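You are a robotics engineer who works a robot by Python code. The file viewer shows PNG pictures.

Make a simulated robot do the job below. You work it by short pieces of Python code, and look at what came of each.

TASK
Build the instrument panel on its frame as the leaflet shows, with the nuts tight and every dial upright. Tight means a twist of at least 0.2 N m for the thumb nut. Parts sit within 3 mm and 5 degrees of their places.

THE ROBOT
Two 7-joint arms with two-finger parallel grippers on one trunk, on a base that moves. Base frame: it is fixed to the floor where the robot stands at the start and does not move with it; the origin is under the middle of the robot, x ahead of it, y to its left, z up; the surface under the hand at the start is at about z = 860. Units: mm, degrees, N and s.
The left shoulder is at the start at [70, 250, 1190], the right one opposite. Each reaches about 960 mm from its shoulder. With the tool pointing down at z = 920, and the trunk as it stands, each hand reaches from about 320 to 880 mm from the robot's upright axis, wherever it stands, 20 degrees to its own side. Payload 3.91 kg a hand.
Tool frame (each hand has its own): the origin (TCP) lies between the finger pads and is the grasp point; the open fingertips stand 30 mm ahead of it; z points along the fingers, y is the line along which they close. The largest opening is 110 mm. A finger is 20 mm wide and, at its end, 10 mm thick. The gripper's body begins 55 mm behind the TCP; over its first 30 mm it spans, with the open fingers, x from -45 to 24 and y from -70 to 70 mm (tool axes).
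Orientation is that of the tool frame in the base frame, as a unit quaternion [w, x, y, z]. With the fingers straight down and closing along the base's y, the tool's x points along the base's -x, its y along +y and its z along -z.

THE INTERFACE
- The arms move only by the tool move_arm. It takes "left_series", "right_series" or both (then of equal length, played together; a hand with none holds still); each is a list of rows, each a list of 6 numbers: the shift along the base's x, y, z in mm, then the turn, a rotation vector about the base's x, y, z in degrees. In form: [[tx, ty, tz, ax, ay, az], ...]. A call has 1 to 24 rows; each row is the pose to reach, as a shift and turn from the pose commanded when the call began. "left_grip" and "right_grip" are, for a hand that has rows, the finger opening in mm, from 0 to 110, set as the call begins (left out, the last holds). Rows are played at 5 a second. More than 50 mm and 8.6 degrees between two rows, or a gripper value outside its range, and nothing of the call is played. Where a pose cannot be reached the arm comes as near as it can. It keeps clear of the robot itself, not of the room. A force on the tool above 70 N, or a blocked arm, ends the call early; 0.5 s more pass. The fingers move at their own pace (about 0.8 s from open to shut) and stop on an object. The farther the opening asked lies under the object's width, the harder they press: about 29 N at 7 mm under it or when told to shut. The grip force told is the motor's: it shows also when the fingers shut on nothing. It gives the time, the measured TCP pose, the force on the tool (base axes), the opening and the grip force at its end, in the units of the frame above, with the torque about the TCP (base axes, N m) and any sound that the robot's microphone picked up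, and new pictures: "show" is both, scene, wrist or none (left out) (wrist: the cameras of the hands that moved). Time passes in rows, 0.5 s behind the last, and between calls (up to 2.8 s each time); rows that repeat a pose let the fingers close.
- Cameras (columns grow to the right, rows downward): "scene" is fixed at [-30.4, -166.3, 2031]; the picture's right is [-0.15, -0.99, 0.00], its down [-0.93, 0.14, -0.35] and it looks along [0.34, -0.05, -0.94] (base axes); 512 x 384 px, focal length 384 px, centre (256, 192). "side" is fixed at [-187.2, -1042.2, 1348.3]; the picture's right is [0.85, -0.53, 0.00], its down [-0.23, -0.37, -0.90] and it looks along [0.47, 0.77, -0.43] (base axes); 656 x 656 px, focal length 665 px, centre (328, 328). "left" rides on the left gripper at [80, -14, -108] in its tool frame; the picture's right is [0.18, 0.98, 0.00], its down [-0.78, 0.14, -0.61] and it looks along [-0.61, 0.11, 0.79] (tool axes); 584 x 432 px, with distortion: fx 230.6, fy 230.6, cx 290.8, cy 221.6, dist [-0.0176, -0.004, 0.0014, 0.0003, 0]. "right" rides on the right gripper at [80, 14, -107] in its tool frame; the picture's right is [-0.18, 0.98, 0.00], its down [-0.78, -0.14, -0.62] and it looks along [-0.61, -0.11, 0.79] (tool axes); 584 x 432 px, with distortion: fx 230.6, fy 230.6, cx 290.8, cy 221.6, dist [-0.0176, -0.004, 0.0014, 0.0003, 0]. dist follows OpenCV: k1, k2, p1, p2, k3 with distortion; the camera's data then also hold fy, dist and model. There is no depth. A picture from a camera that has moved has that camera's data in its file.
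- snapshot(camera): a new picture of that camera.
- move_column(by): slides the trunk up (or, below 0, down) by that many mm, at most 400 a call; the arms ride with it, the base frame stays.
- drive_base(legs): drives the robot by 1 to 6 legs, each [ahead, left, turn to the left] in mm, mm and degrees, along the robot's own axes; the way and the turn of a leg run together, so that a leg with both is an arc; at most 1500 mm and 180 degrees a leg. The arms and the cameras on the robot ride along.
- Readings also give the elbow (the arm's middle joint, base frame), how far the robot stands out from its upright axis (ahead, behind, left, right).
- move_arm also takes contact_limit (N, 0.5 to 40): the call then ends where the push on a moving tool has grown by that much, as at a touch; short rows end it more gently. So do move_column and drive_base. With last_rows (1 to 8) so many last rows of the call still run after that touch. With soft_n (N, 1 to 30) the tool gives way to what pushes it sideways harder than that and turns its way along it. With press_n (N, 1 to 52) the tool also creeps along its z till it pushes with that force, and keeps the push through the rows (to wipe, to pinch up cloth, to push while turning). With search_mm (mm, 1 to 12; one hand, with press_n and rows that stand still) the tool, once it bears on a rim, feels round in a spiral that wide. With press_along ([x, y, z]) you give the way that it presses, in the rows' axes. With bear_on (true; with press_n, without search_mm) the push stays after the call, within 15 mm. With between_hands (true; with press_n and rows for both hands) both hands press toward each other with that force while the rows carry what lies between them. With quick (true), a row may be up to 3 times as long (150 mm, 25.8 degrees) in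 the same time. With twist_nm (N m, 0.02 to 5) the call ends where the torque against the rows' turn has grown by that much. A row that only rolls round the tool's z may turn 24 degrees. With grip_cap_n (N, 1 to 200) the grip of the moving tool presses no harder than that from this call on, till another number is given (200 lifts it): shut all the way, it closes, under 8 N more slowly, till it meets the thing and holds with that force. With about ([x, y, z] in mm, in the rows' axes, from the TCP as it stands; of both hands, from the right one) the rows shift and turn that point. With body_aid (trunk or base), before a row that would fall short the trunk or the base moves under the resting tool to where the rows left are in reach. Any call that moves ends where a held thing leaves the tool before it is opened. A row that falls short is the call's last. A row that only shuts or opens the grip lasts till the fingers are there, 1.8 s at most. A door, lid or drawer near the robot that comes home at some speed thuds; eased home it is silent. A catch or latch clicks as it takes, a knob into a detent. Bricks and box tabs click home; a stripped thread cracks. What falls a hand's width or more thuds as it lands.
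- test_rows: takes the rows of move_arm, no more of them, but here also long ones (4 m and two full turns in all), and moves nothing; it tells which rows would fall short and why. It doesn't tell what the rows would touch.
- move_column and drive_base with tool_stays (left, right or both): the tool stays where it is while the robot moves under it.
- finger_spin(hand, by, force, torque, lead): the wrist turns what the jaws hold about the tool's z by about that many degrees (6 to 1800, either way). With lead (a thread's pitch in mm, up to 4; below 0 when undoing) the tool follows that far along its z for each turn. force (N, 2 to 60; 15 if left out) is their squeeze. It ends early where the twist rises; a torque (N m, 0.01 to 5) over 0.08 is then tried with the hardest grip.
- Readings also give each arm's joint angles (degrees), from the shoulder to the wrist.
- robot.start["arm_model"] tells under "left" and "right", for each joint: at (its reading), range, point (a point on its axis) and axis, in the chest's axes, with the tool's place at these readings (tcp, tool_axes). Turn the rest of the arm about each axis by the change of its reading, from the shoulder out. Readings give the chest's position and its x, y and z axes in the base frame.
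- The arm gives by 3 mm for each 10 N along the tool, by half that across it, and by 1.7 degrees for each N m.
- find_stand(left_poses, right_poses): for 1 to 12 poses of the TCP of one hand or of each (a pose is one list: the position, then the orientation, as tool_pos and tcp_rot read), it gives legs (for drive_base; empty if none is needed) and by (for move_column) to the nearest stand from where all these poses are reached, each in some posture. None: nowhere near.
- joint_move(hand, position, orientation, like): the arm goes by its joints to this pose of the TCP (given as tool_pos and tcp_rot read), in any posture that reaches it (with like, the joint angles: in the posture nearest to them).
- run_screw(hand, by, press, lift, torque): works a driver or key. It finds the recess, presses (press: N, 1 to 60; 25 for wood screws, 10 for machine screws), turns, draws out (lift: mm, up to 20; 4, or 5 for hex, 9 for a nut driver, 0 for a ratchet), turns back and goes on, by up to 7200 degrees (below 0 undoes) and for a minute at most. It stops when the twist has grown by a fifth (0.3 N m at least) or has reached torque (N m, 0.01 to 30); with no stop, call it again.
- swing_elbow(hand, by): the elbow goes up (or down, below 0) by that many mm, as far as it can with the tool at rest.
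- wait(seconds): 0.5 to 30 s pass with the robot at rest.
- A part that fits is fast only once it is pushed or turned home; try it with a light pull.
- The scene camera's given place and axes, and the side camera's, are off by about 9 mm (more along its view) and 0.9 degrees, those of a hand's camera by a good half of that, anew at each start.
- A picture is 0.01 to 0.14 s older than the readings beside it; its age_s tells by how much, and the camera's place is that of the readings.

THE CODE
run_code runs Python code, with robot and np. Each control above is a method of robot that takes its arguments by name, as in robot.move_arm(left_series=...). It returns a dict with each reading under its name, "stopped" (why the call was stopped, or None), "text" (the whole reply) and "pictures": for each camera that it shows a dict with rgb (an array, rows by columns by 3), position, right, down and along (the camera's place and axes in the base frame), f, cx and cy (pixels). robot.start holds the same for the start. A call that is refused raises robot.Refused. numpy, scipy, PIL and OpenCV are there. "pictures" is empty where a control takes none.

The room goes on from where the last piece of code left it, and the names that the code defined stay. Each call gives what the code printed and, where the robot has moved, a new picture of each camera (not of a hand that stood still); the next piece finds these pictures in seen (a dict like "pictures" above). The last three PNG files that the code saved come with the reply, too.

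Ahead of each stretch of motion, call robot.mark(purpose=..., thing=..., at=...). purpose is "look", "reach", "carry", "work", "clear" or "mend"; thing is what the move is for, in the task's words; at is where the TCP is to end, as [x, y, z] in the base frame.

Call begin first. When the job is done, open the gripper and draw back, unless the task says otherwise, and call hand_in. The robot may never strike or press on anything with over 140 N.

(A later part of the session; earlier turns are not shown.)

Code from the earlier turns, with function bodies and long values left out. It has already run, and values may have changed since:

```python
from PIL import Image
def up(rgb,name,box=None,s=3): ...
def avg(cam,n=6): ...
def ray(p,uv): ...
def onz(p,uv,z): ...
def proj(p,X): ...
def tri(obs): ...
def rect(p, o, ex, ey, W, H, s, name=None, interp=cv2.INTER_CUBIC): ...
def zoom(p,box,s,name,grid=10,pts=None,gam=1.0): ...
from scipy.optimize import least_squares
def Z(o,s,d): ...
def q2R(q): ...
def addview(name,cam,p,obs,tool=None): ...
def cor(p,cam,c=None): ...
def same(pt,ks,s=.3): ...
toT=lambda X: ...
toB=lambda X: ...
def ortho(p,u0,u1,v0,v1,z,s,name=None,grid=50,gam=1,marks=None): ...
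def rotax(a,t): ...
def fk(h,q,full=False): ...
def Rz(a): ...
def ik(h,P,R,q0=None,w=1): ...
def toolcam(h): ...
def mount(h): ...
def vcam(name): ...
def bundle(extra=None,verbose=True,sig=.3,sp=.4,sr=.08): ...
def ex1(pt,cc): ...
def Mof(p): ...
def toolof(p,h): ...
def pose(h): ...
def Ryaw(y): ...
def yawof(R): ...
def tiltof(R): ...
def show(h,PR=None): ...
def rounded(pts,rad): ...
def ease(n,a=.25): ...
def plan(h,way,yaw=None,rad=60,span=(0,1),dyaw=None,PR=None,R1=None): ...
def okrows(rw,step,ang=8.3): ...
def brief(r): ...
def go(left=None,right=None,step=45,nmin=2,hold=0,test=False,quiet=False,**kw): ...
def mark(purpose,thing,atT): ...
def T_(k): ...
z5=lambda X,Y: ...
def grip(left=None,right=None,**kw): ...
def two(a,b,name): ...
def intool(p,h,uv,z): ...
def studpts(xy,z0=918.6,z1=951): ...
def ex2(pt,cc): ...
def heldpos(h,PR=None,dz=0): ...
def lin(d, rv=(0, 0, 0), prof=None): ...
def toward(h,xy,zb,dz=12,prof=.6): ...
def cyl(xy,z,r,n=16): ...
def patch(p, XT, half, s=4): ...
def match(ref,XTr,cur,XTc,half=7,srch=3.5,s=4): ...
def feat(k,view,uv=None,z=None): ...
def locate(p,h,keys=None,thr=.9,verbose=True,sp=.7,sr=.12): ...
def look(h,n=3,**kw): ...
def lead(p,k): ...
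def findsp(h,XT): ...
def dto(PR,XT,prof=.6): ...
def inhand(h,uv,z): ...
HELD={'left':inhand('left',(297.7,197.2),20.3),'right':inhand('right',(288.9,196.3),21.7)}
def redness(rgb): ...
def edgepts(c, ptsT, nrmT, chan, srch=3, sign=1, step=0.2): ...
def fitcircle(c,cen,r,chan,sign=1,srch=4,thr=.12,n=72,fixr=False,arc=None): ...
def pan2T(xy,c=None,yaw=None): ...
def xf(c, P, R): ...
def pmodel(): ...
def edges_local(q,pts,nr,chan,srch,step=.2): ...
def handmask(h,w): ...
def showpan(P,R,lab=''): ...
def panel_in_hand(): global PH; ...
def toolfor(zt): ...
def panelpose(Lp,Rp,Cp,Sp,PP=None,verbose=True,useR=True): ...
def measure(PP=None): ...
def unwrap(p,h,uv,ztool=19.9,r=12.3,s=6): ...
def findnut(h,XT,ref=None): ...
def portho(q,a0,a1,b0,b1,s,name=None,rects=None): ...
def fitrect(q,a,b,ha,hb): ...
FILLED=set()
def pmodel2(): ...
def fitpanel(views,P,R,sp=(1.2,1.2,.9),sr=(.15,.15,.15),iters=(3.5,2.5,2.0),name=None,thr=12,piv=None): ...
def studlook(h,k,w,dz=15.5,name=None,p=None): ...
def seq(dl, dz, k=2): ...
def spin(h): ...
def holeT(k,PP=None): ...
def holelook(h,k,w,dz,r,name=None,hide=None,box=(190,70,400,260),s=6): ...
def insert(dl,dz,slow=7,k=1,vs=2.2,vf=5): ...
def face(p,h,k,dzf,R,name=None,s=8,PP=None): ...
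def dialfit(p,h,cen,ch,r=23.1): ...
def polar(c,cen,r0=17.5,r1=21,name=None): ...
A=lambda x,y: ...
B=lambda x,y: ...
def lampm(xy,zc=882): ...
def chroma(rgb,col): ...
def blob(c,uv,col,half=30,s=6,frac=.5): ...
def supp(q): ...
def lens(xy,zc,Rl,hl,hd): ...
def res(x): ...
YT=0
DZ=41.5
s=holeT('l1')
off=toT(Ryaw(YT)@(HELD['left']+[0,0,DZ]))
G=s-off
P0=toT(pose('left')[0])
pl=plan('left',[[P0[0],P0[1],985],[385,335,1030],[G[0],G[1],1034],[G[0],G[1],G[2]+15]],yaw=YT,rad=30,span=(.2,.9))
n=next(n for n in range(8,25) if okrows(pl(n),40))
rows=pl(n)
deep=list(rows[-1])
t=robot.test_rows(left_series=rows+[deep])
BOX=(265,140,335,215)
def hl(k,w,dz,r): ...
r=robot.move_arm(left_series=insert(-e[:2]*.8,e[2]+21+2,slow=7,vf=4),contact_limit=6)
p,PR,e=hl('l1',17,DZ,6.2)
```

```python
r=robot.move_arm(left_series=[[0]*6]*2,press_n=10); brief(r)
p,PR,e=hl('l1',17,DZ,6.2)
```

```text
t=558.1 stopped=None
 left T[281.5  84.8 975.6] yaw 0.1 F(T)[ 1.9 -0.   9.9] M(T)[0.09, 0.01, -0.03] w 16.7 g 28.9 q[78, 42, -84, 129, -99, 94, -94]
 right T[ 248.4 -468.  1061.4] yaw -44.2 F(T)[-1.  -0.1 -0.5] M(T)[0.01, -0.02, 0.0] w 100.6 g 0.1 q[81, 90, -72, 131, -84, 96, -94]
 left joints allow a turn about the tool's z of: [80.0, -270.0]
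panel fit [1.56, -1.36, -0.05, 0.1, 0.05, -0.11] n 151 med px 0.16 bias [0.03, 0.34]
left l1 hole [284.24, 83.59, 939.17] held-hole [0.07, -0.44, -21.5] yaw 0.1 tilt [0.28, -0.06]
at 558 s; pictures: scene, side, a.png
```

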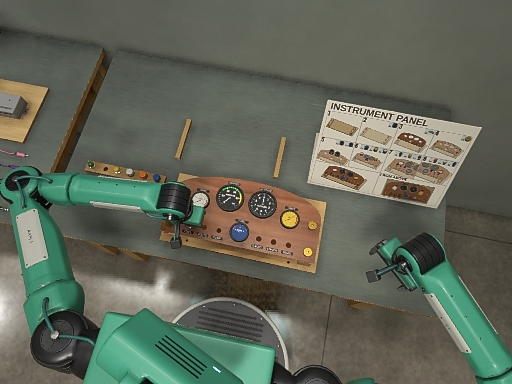

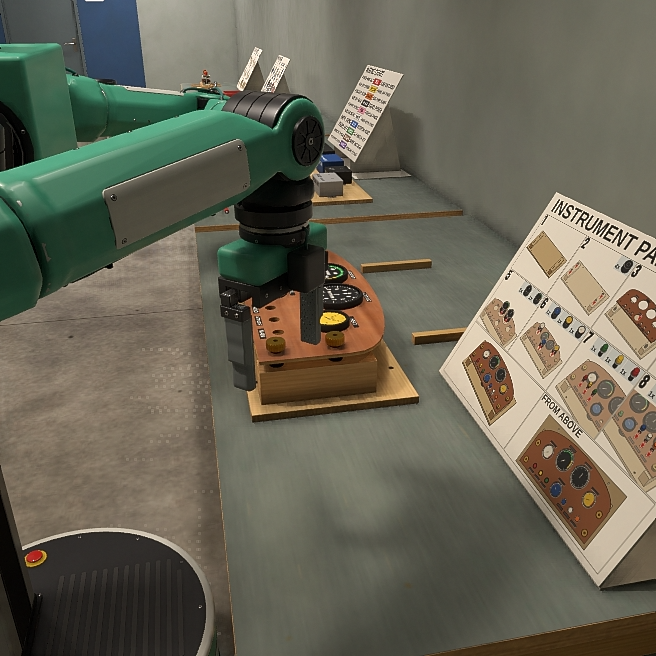

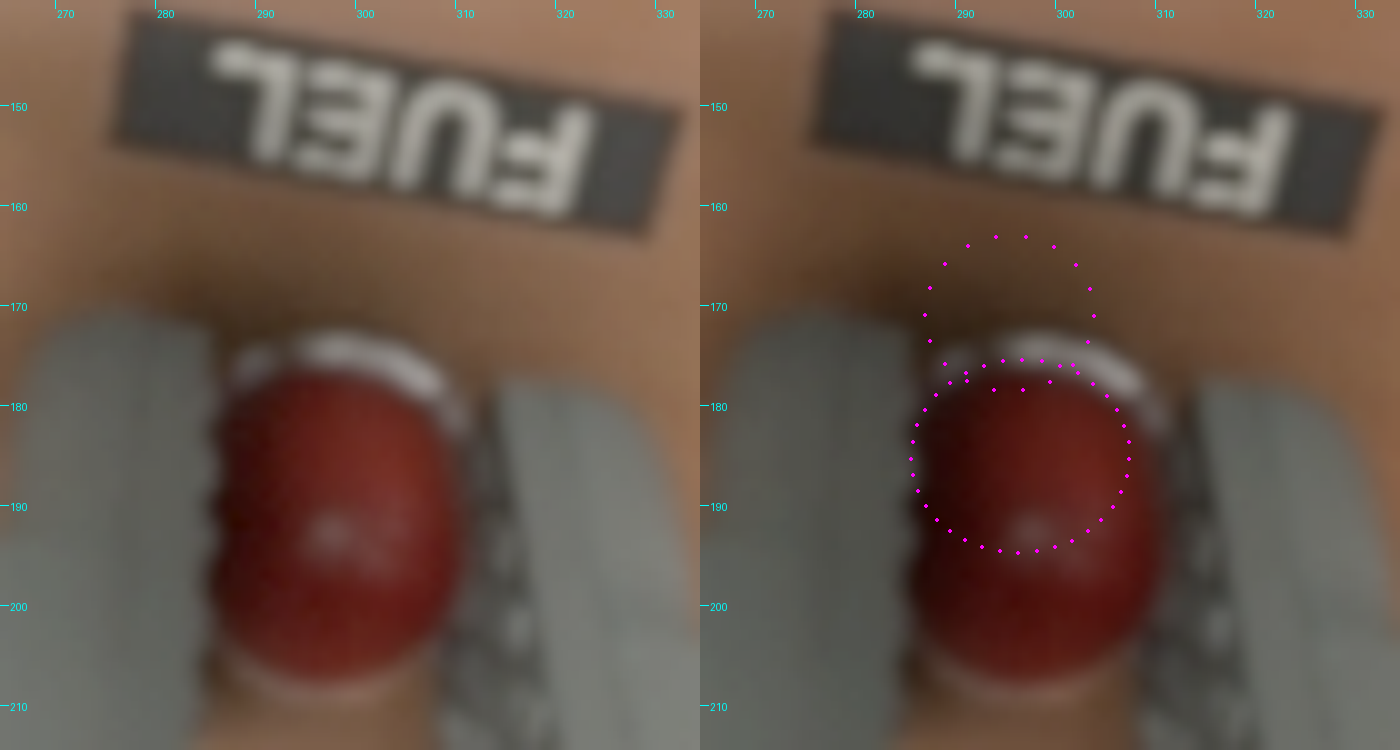

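```python
FILLED.add('l1')
def torack(thing,xy,zg,yaw,opening,zh=944):
    P0=toT(pose('left')[0]); X=np.array(xy); d=X-P0[:2]; d/=np.linalg.norm(d); M=X-55*d
    pl=lead(plan('left',[[P0[0],P0[1],1016],[M[0],M[1],1006],[X[0],X[1],980],[X[0],X[1],zh]],yaw=yaw,rad=30,span=(.1,.9)),2)
    t=go(left=pl,test=True,nmin=6,step=45)
    if 'every row is in reach' not in t['text']: return None
    mark('reach',thing,[X[0],X[1],zg]); go(left=pl,nmin=6,step=45,left_grip=opening)
    p=avg('left',4); PR=toolof(p,'left'); show('left',PR); return p,cor(p,'left'),PR
def lampfit(c,xy,col,dirs=None):
    q=blob(c,proj(c,toB(np.array([[xy[0],xy[1],889.]])))[0],col); dirs=np.arange(36) if dirs is None else dirs
    s=least_squares(lambda x:(supp(proj(c,lens(x[:2],884.5,8.1,8.8,5.9)))+x[2]-supp(q))[dirs],[xy[0],xy[1],0],loss='soft_l1',f_scale=.4)
    print('lamp',s.x.round(2).tolist(),'res %.2f'%np.std(s.fun))
    u,v=q.mean(0).astype(int); box=(int(u)-45,int(v)-35,int(u)+45,int(v)+35)
    two(zoom(c,box,8,None,10,q[::12],gam=.7),zoom(c,box,8,None,10,proj(c,lens(s.x[:2],883.3,8.5,10,6)[:96:2]),gam=.7),'a.png')
    return s.x[:2]
p,c,PR=torack('yellow lamp',(422.2,379.2),915,0,30)
X=lampfit(c,(422.2,379.2),'y')
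```

```text
13 every row is in reach
rows 13
t=562.8 stopped=None
 left T[418.4 379.6 942.1] yaw 0.2 F(T)[-0.5  0.5  0.5] M(T)[-0.0, 0.01, -0.01] w 29.8 g 0.0 q[74, 67, -81, 101, -97, 86, -147]
 right T[ 248.1 -466.6 1061.8] yaw -44.2 F(T)[-0.7  0.1 -0.1] M(T)[-0.01, -0.01, 0.0] w 100.6 g 0.1 q[81, 90, -72, 131, -84, 96, -94]
 left joints allow a turn about the tool's z of: [20.0, -320.0]
left T [418.91, 379.23, 940.29] yaw 0.14 tilt [-0.12, -0.16]
lamp [422.75, 378.55, 0.57] res 0.36
at 563 s; pictures: scene, left, side, a.png
```

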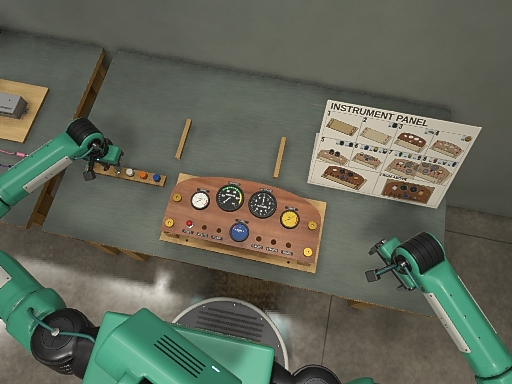

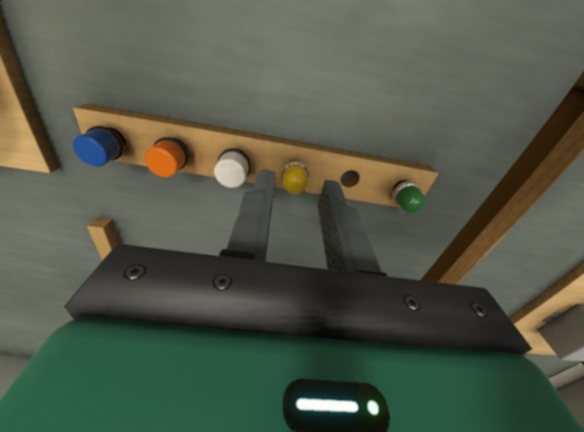

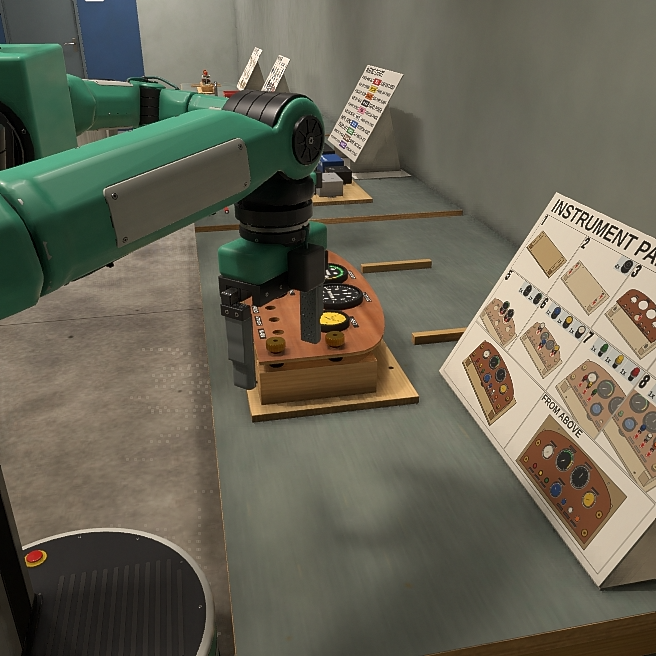

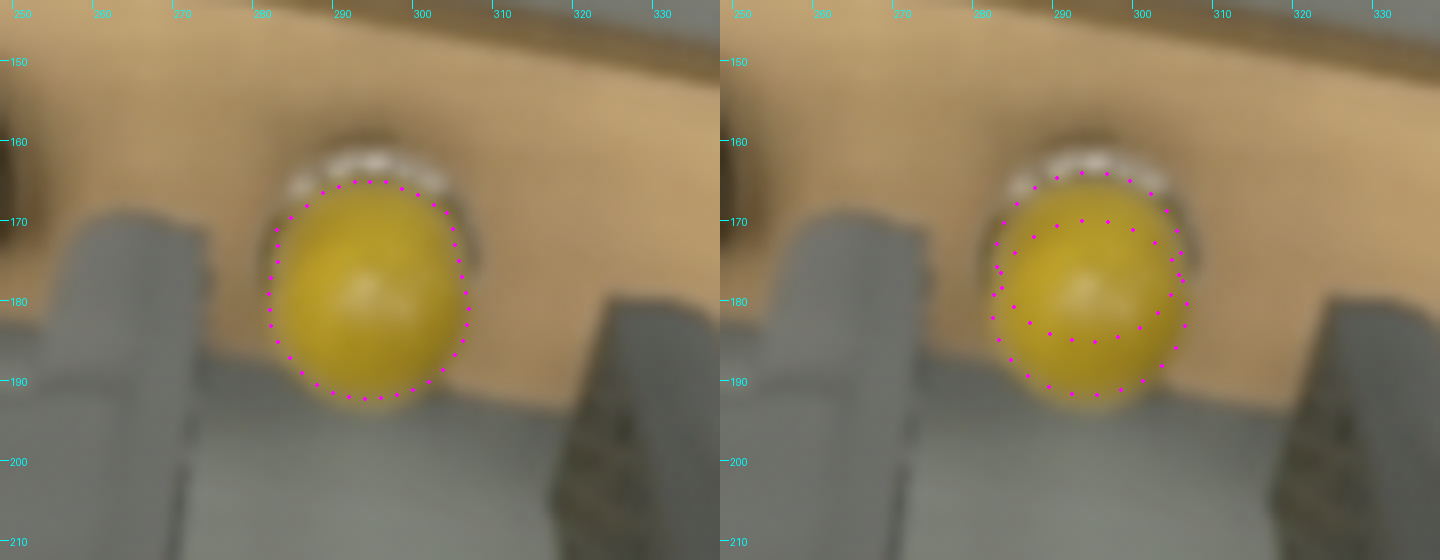

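```python
zc=(toT(PR[0])[2]+toT(pose('left')[0])[2])/2
d=np.array([X[0],X[1],0])-toT(PR[0]); d[2]=915.5-zc; print(d)
go(left=lin([d[0]*.85,d[1]*.85,d[2]],prof=.5),nmin=4,step=10,quiet=True)
r=grip(left=0)
p=avg('left',4); c=cor(p,'left'); PR=toolof(p,'left'); show('left',PR)
X=lampfit(c,X,'y',dirs=np.r_[5:14,23:32])
```

```text
[  3.8  -0.7 -24.8]
t=564.6 stopped=None
 left T[423.9 380.7 916.9] yaw 0.2 F(T)[-0.6 -1.5  0.5] M(T)[-0.05, 0.02, 0.01] w 16.7 g 29.2 q[72, 66, -82, 99, -98, 83, -148]
 right T[ 248.1 -466.7 1061.8] yaw -44.2 F(T)[ 0.6  0.9 -0.8] M(T)[-0.02, -0.01, -0.01] w 100.6 g 0.0 q[81, 90, -72, 131, -84, 96, -94]
 left joints allow a turn about the tool's z of: [20.0, -320.0]
left T [422.23, 380.91, 916.53] yaw 0.16 tilt [-0.23, -0.18]
lamp [421.8, 381.0, 0.23] res 0.54
at 565 s; pictures: scene, left, side, a.png
```

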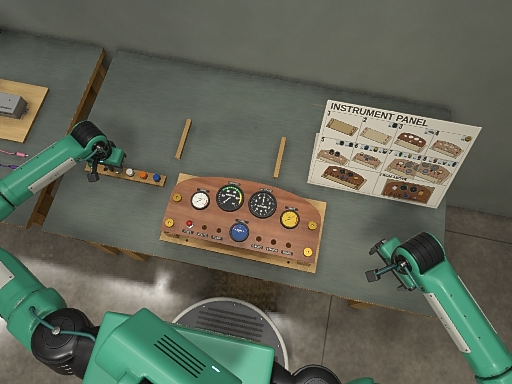

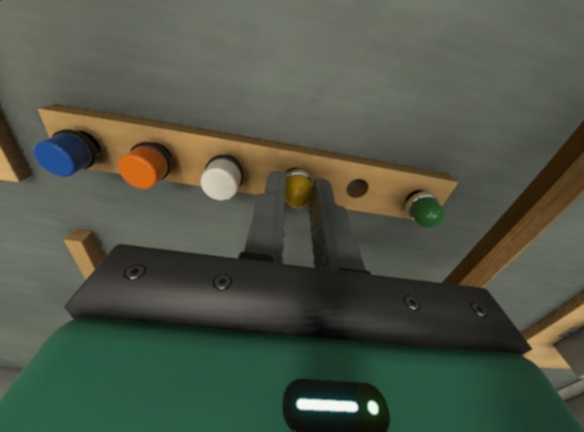

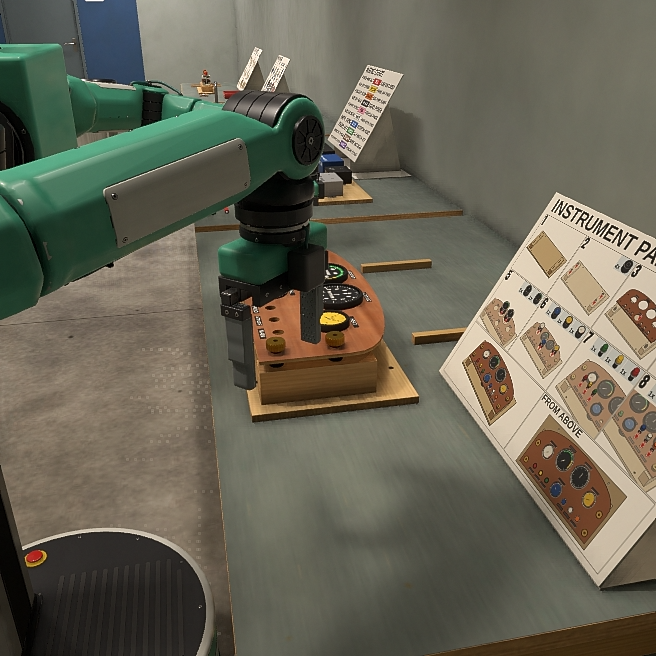

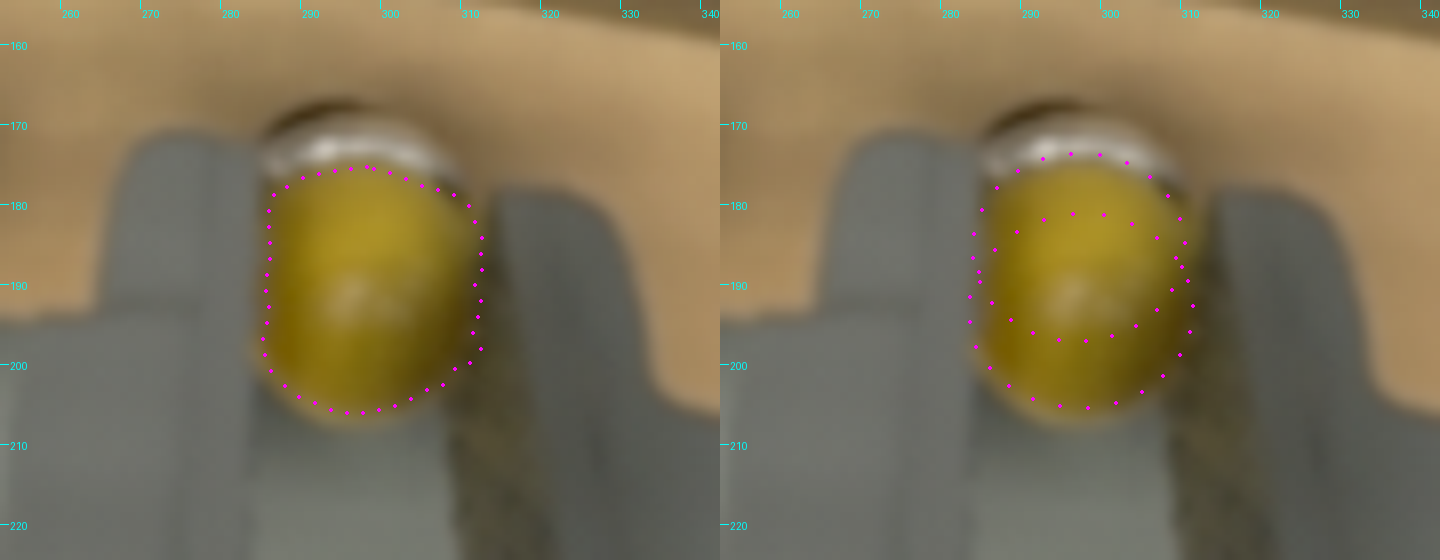

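```python
def tohole(thing,k,YT,DZ,depth,zl=985):
    s=holeT(k); off=toT(Ryaw(YT)@(HELD['left']+[0,0,DZ])); G=s-off
    P0=toT(pose('left')[0]); d=G[:2]-P0[:2]; d/=np.linalg.norm(d); M=P0[:2]+80*d; zt=G[2]+38
    pl=plan('left',[[P0[0],P0[1],zl],[M[0],M[1],zt-4],[G[0],G[1],zt],[G[0],G[1],G[2]+15]],yaw=YT,rad=25,span=(.2,.9))
    n=next(n for n in range(8,25) if okrows(pl(n),40)); rows=pl(n); deep=list(rows[-1]); deep[2]-=40
    t=robot.test_rows(left_series=rows+[deep]); print(n,t['text'])
    assert 'every row is in reach' in t['text']
    mark('carry',thing,[G[0],G[1],G[2]-depth]); go(left=pl,step=40)
HELD['left']=PR[1].T@(toB([X[0]+.3,X[1],899.5])-PR[0]); HELD['left'][1]=-.3; print(HELD['left'])
tohole('yellow lamp','l2',0,41.5,21.5)
p,PR,e=hl('l2',17,41.5,6.2)
```

```text
[ 0.1 -0.3 17. ]
15 every row is in reach
rows 15
t=568.0 stopped=None
 left T[ 282.3   39.8 1012. ] yaw 0.2 F(T)[-0.6 -0.3 -0.5] M(T)[0.04, -0.01, -0.04] w 16.7 g 29.4 q[83, 34, -83, 126, -93, 96, -88]
 right T[ 248.1 -467.  1061.7] yaw -44.2 F(T)[-0.6 -0.6  0.9] M(T)[-0.04, -0.01, 0.02] w 100.6 g 0.2 q[81, 90, -72, 131, -84, 96, -94]
 left joints allow a turn about the tool's z of: [80.0, -260.0]
panel fit [0.12, -1.17, -0.29, 0.05, 0.11, 0.03] n 223 med px 0.19 bias [-0.0, 0.33]
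left l2 hole [282.56, 39.76, 938.95] held-hole [-0.36, -1.11, 15.21] yaw 0.2 tilt [-0.2, -0.1]
at 568 s; pictures: scene, left, side, a.png
```

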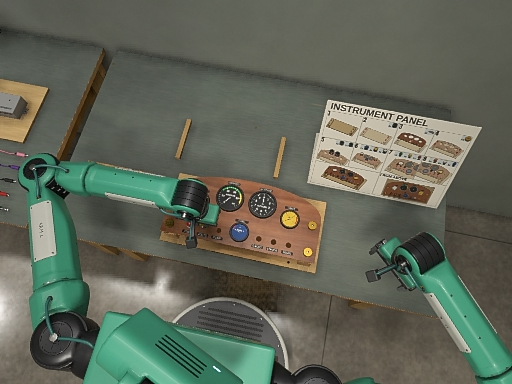

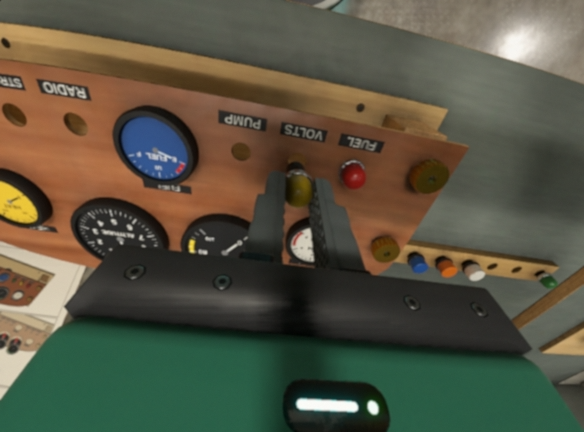

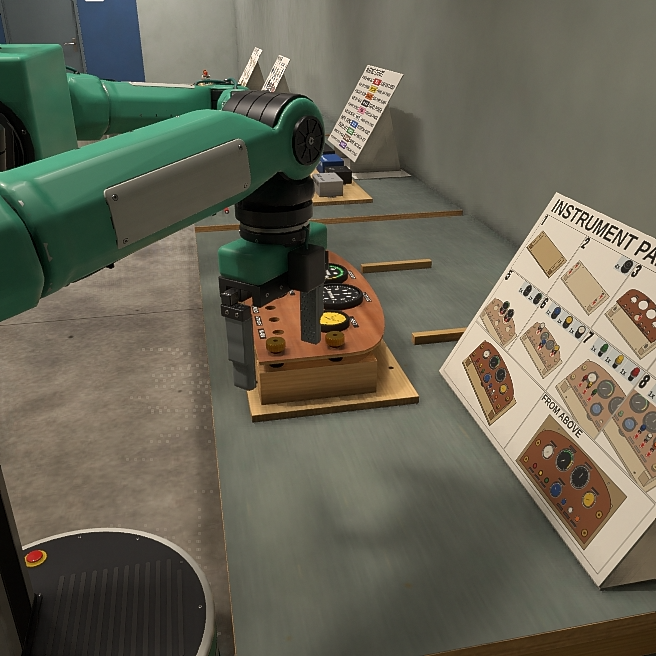

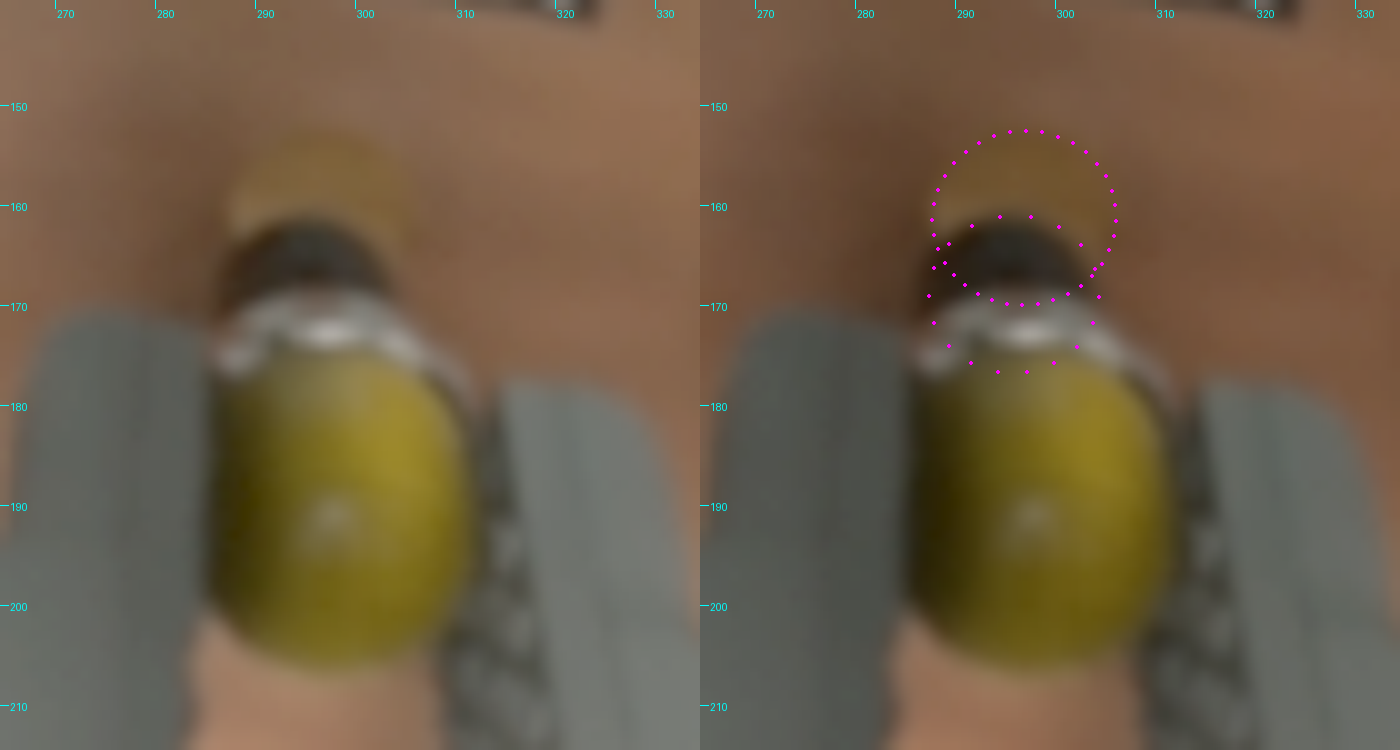

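```python
HELD['left']=HELD['left']+[0,-.4,0]; e=e+[0,-.4,0]
go(left=lin([-e[0]*.6,-e[1]*.6,-(e[2]-3.5)],prof=.7),nmin=3,step=8,quiet=True)
p,PR,e=hl('l2',17,41.5,6.2)
```

```text
panel fit [1.14, 0.45, 0.52, 0.02, 0.05, -0.06] n 211 med px 0.17 bias [0.09, 0.42]
left l2 hole [283.66, 41.38, 939.74] held-hole [0.93, -0.25, 3.49] yaw 0.1 tilt [-0.08, -0.09]
at 570 s; pictures: scene, left, side, a.png
```

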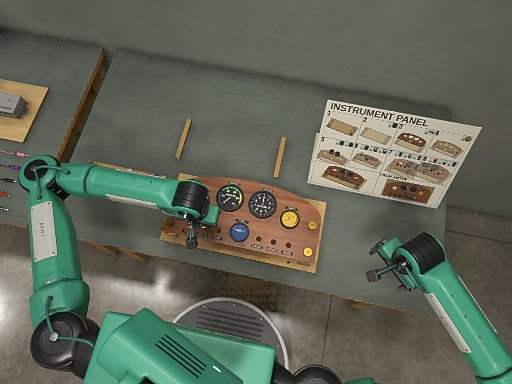

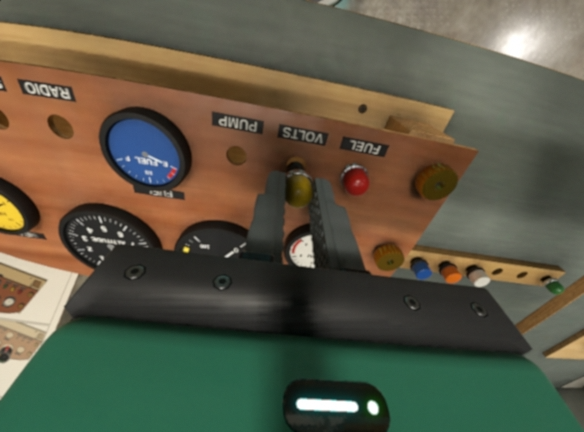

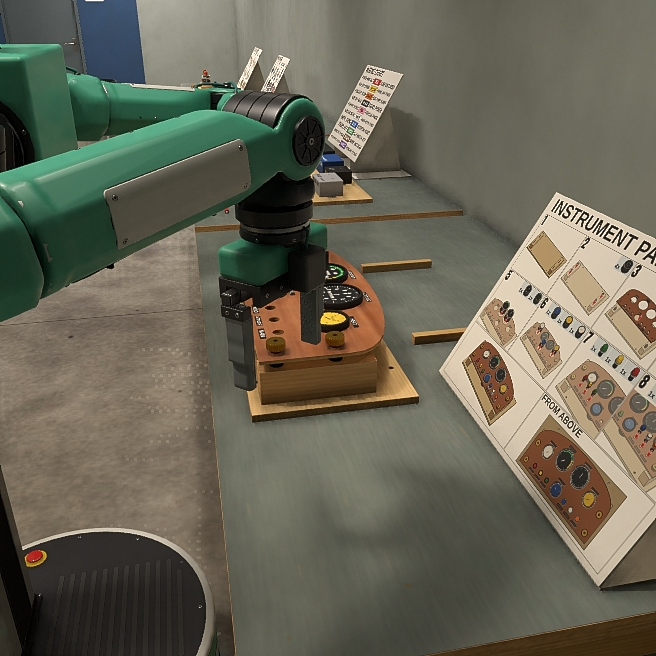

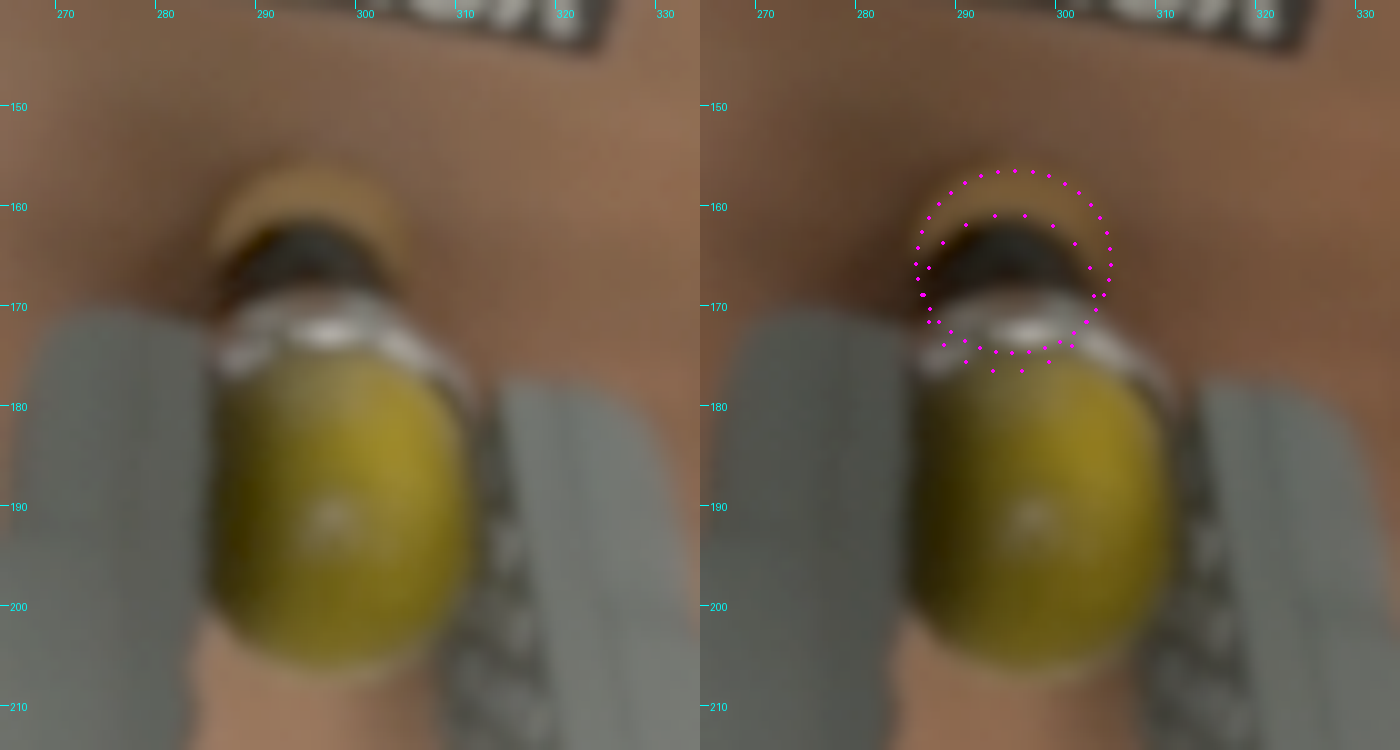

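```python
r=robot.move_arm(left_series=insert(-e[:2]*.9,e[2]+21.5+2,slow=7,vf=4),contact_limit=7); brief(r)
p,PR,e=hl('l2',17,41.5,6.2)
```

```text
t=572.2 stopped=stopped in row 10 (left hand): the force on the tool changed by as much as was asked; the commanded pose now lies on the row's line, as far along as the tool got
 left T[284.1  41.8 975.7] yaw 0.2 F(T)[-1.  -3.3 -1.6] M(T)[-0.04, 0.01, -0.03] w 16.6 g 28.8 q[79, 34, -85, 126, -98, 94, -90]
 right T[ 248.7 -469.6 1061. ] yaw -44.2 F(T)[-0.2 -0.2  0.7] M(T)[0.0, -0.03, -0.01] w 100.6 g 0.0 q[81, 90, -72, 131, -84, 96, -94]
 left joints allow a turn about the tool's z of: [80.0, -260.0]
 heard: snap
 stopped in row 10 (left hand): the force on the tool changed by as much as was asked; the commanded pose now lies on the row's line, as far along as the tool got
panel fit [0.66, 0.52, -0.31, 0.03, 0.04, -0.06] n 175 med px 0.17 bias [-0.01, 0.36]
left l2 hole [283.19, 41.44, 938.9] held-hole [-0.48, -0.82, -21.65] yaw 0.1 tilt [-0.19, -0.21]
at 572 s; pictures: scene, left, side, a.png
```

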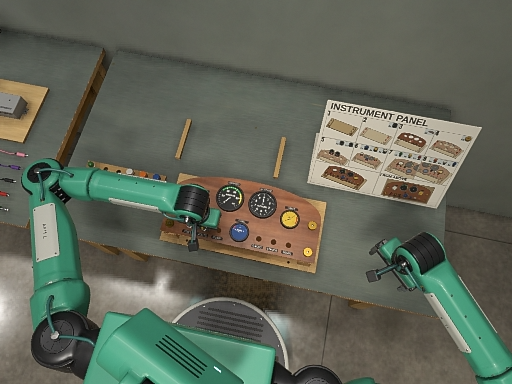

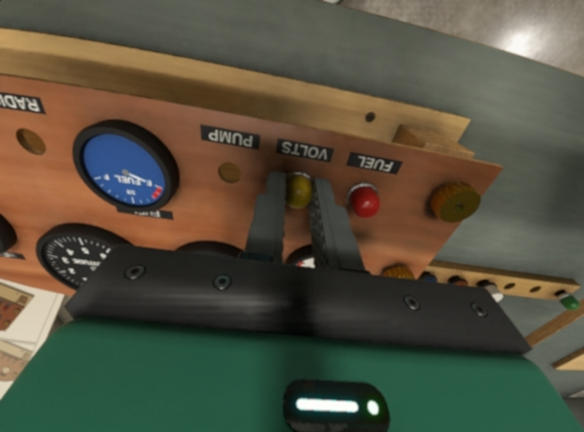

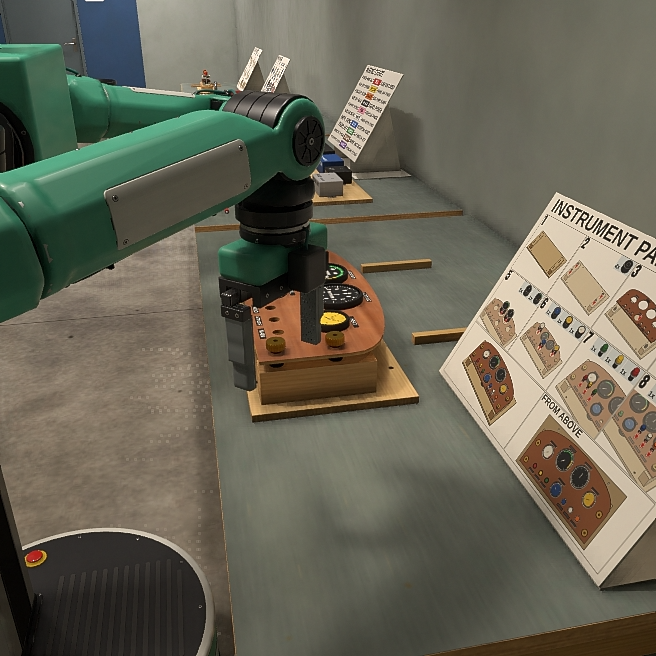

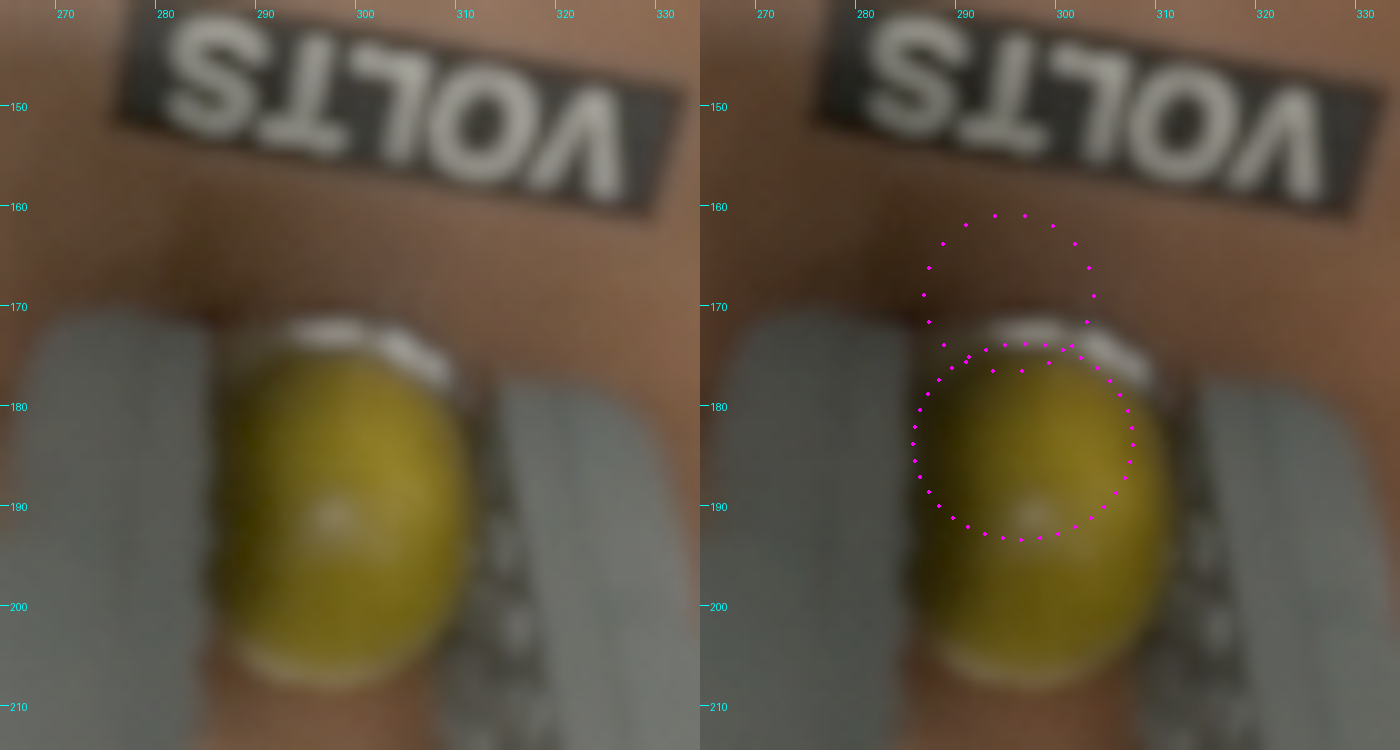

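```python
FILLED.add('l2')
p,c,PR=torack('green lamp',(422,468.8),915,10,30)
X=lampfit(c,(422,468.8),'g')
```

```text
16 every row is in reach
rows 16
t=576.8 stopped=None
 left T[419.8 470.9 945.1] yaw 9.9 F(T)[-0.5  0.1  0.2] M(T)[0.0, -0.01, -0.02] w 29.5 g 0.1 q[76, 72, -82, 93, -95, 84, -150]
 right T[ 248.2 -466.6 1063.3] yaw -44.2 F(T)[-0.2 -0.2 -0.9] M(T)[-0.02, 0.02, -0.01] w 100.6 g 0.0 q[81, 90, -72, 131, -84, 96, -94]
 left joints allow a turn about the tool's z of: [20.0, -320.0]
left T [421.63, 468.54, 943.8] yaw 9.91 tilt [0.02, 0.15]
lamp [423.61, 467.76, -0.34] res 0.33
at 577 s; pictures: scene, left, side, a.png
```

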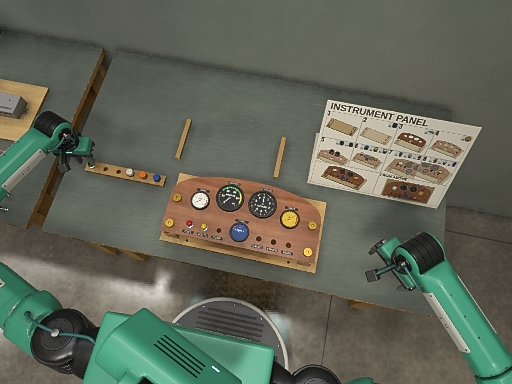

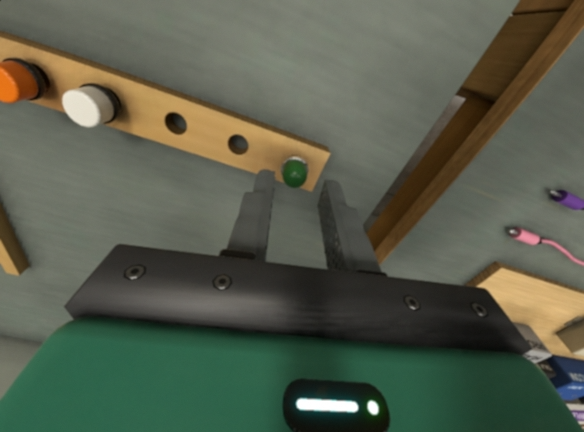

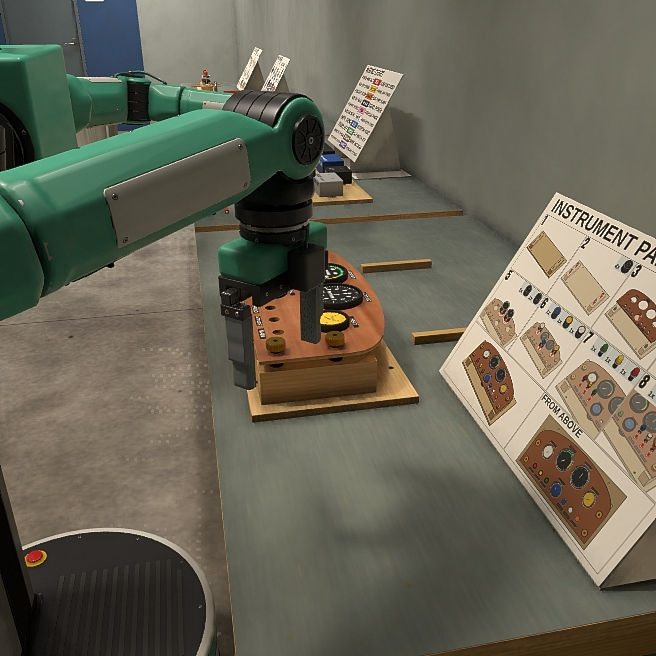

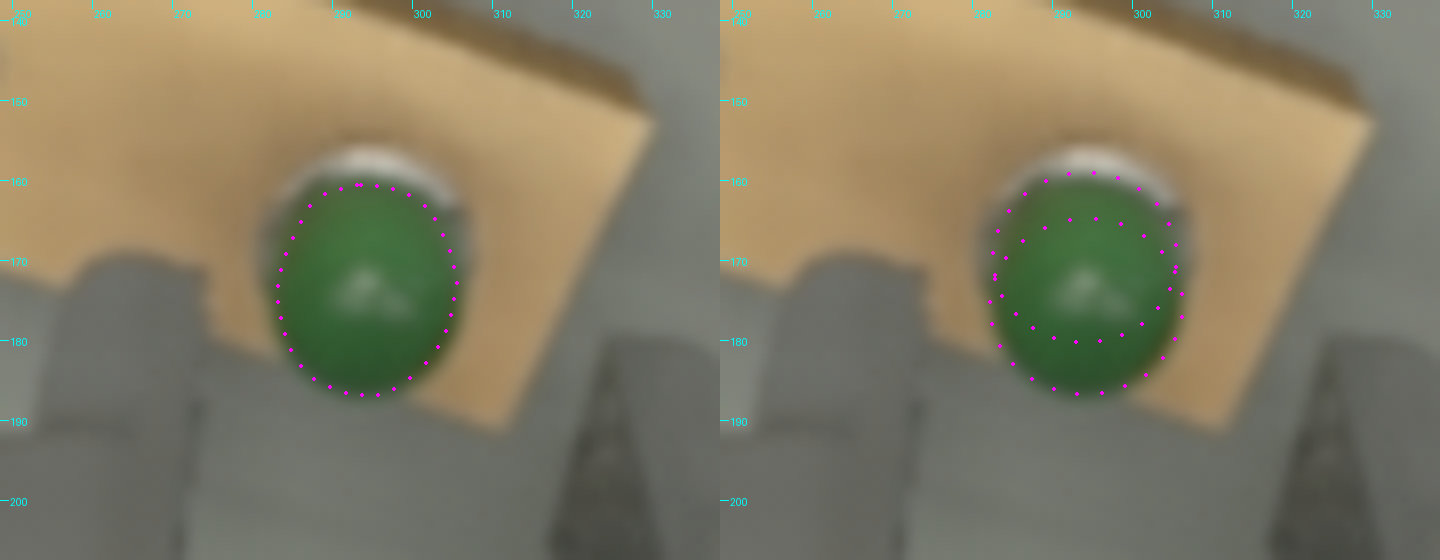

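```python
L25=p
zc=(toT(PR[0])[2]+945.1)/2
d=np.array([X[0],X[1],0])-toT(PR[0]); d[2]=915.3-zc; print(d)
go(left=lin([d[0]*.8,d[1]*.8,d[2]],prof=.5),nmin=4,step=10,quiet=True)
r=grip(left=0)
p=avg('left',4); c=cor(p,'left'); PR=toolof(p,'left'); show('left',PR); L26=p
X=lampfit(c,X,'g',dirs=np.r_[5:14,23:32])
Image.open('a.png').save('b.png')
if 16<r['left_width']<17.6:
    HELD['left']=PR[1].T@(toB([X[0]+.3,X[1],899.5])-PR[0]); HELD['left'][1]=-.2; print(HELD['left'])
    tohole('green lamp','l3',0,41.5,21.5)
    p,PR,e=hl('l3',17,41.5,6.2)
```

```text
[  2.   -0.8 -29.2]
t=578.6 stopped=None
 left T[423.1 468.7 916.6] yaw 9.9 F(T)[0.2 0.8 3.2] M(T)[0.09, -0.0, 0.03] w 16.6 g 28.9 q[73, 71, -83, 91, -96, 81, -150]
 right T[ 248.1 -466.5 1063.3] yaw -44.2 F(T)[0.1 1.  0.4] M(T)[-0.01, 0.02, 0.0] w 100.6 g 0.2 q[81, 90, -72, 131, -84, 96, -94]
 left joints allow a turn about the tool's z of: [20.0, -320.0]
left T [423.24, 467.9, 916.88] yaw 9.92 tilt [0.05, 0.23]
lamp [423.56, 468.37, -0.55] res 0.28
[-0.7 -0.2 17.4]
18 every row is in reach
rows 18
t=583.2 stopped=None
 left T[ 285.1   -1.5 1011.3] yaw -0.0 F(T)[-0.2 -0.1 -0.2] M(T)[0.02, -0.02, -0.01] w 16.6 g 29.4 q[83, 27, -83, 123, -94, 96, -85]
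 right T[ 249.2 -467.6 1062.4] yaw -44.2 F(T)[ 0.2 -0.  -0.4] M(T)[-0.0, 0.01, -0.01] w 100.6 g 0.1 q[81, 90, -72, 131, -84, 96, -94]
 left joints allow a turn about the tool's z of: [80.0, -260.0]
panel fit [-0.57, 0.25, 0.49, -0.01, 0.17, -0.13] n 255 med px 0.17 bias [0.02, 0.38]
left l3 hole [281.67, -2.82, 939.75] held-hole [2.45, 0.87, 14.04] yaw -0.0 tilt [0.21, -0.08]
at 583 s; pictures: scene, left, side, b.png, a.png
```

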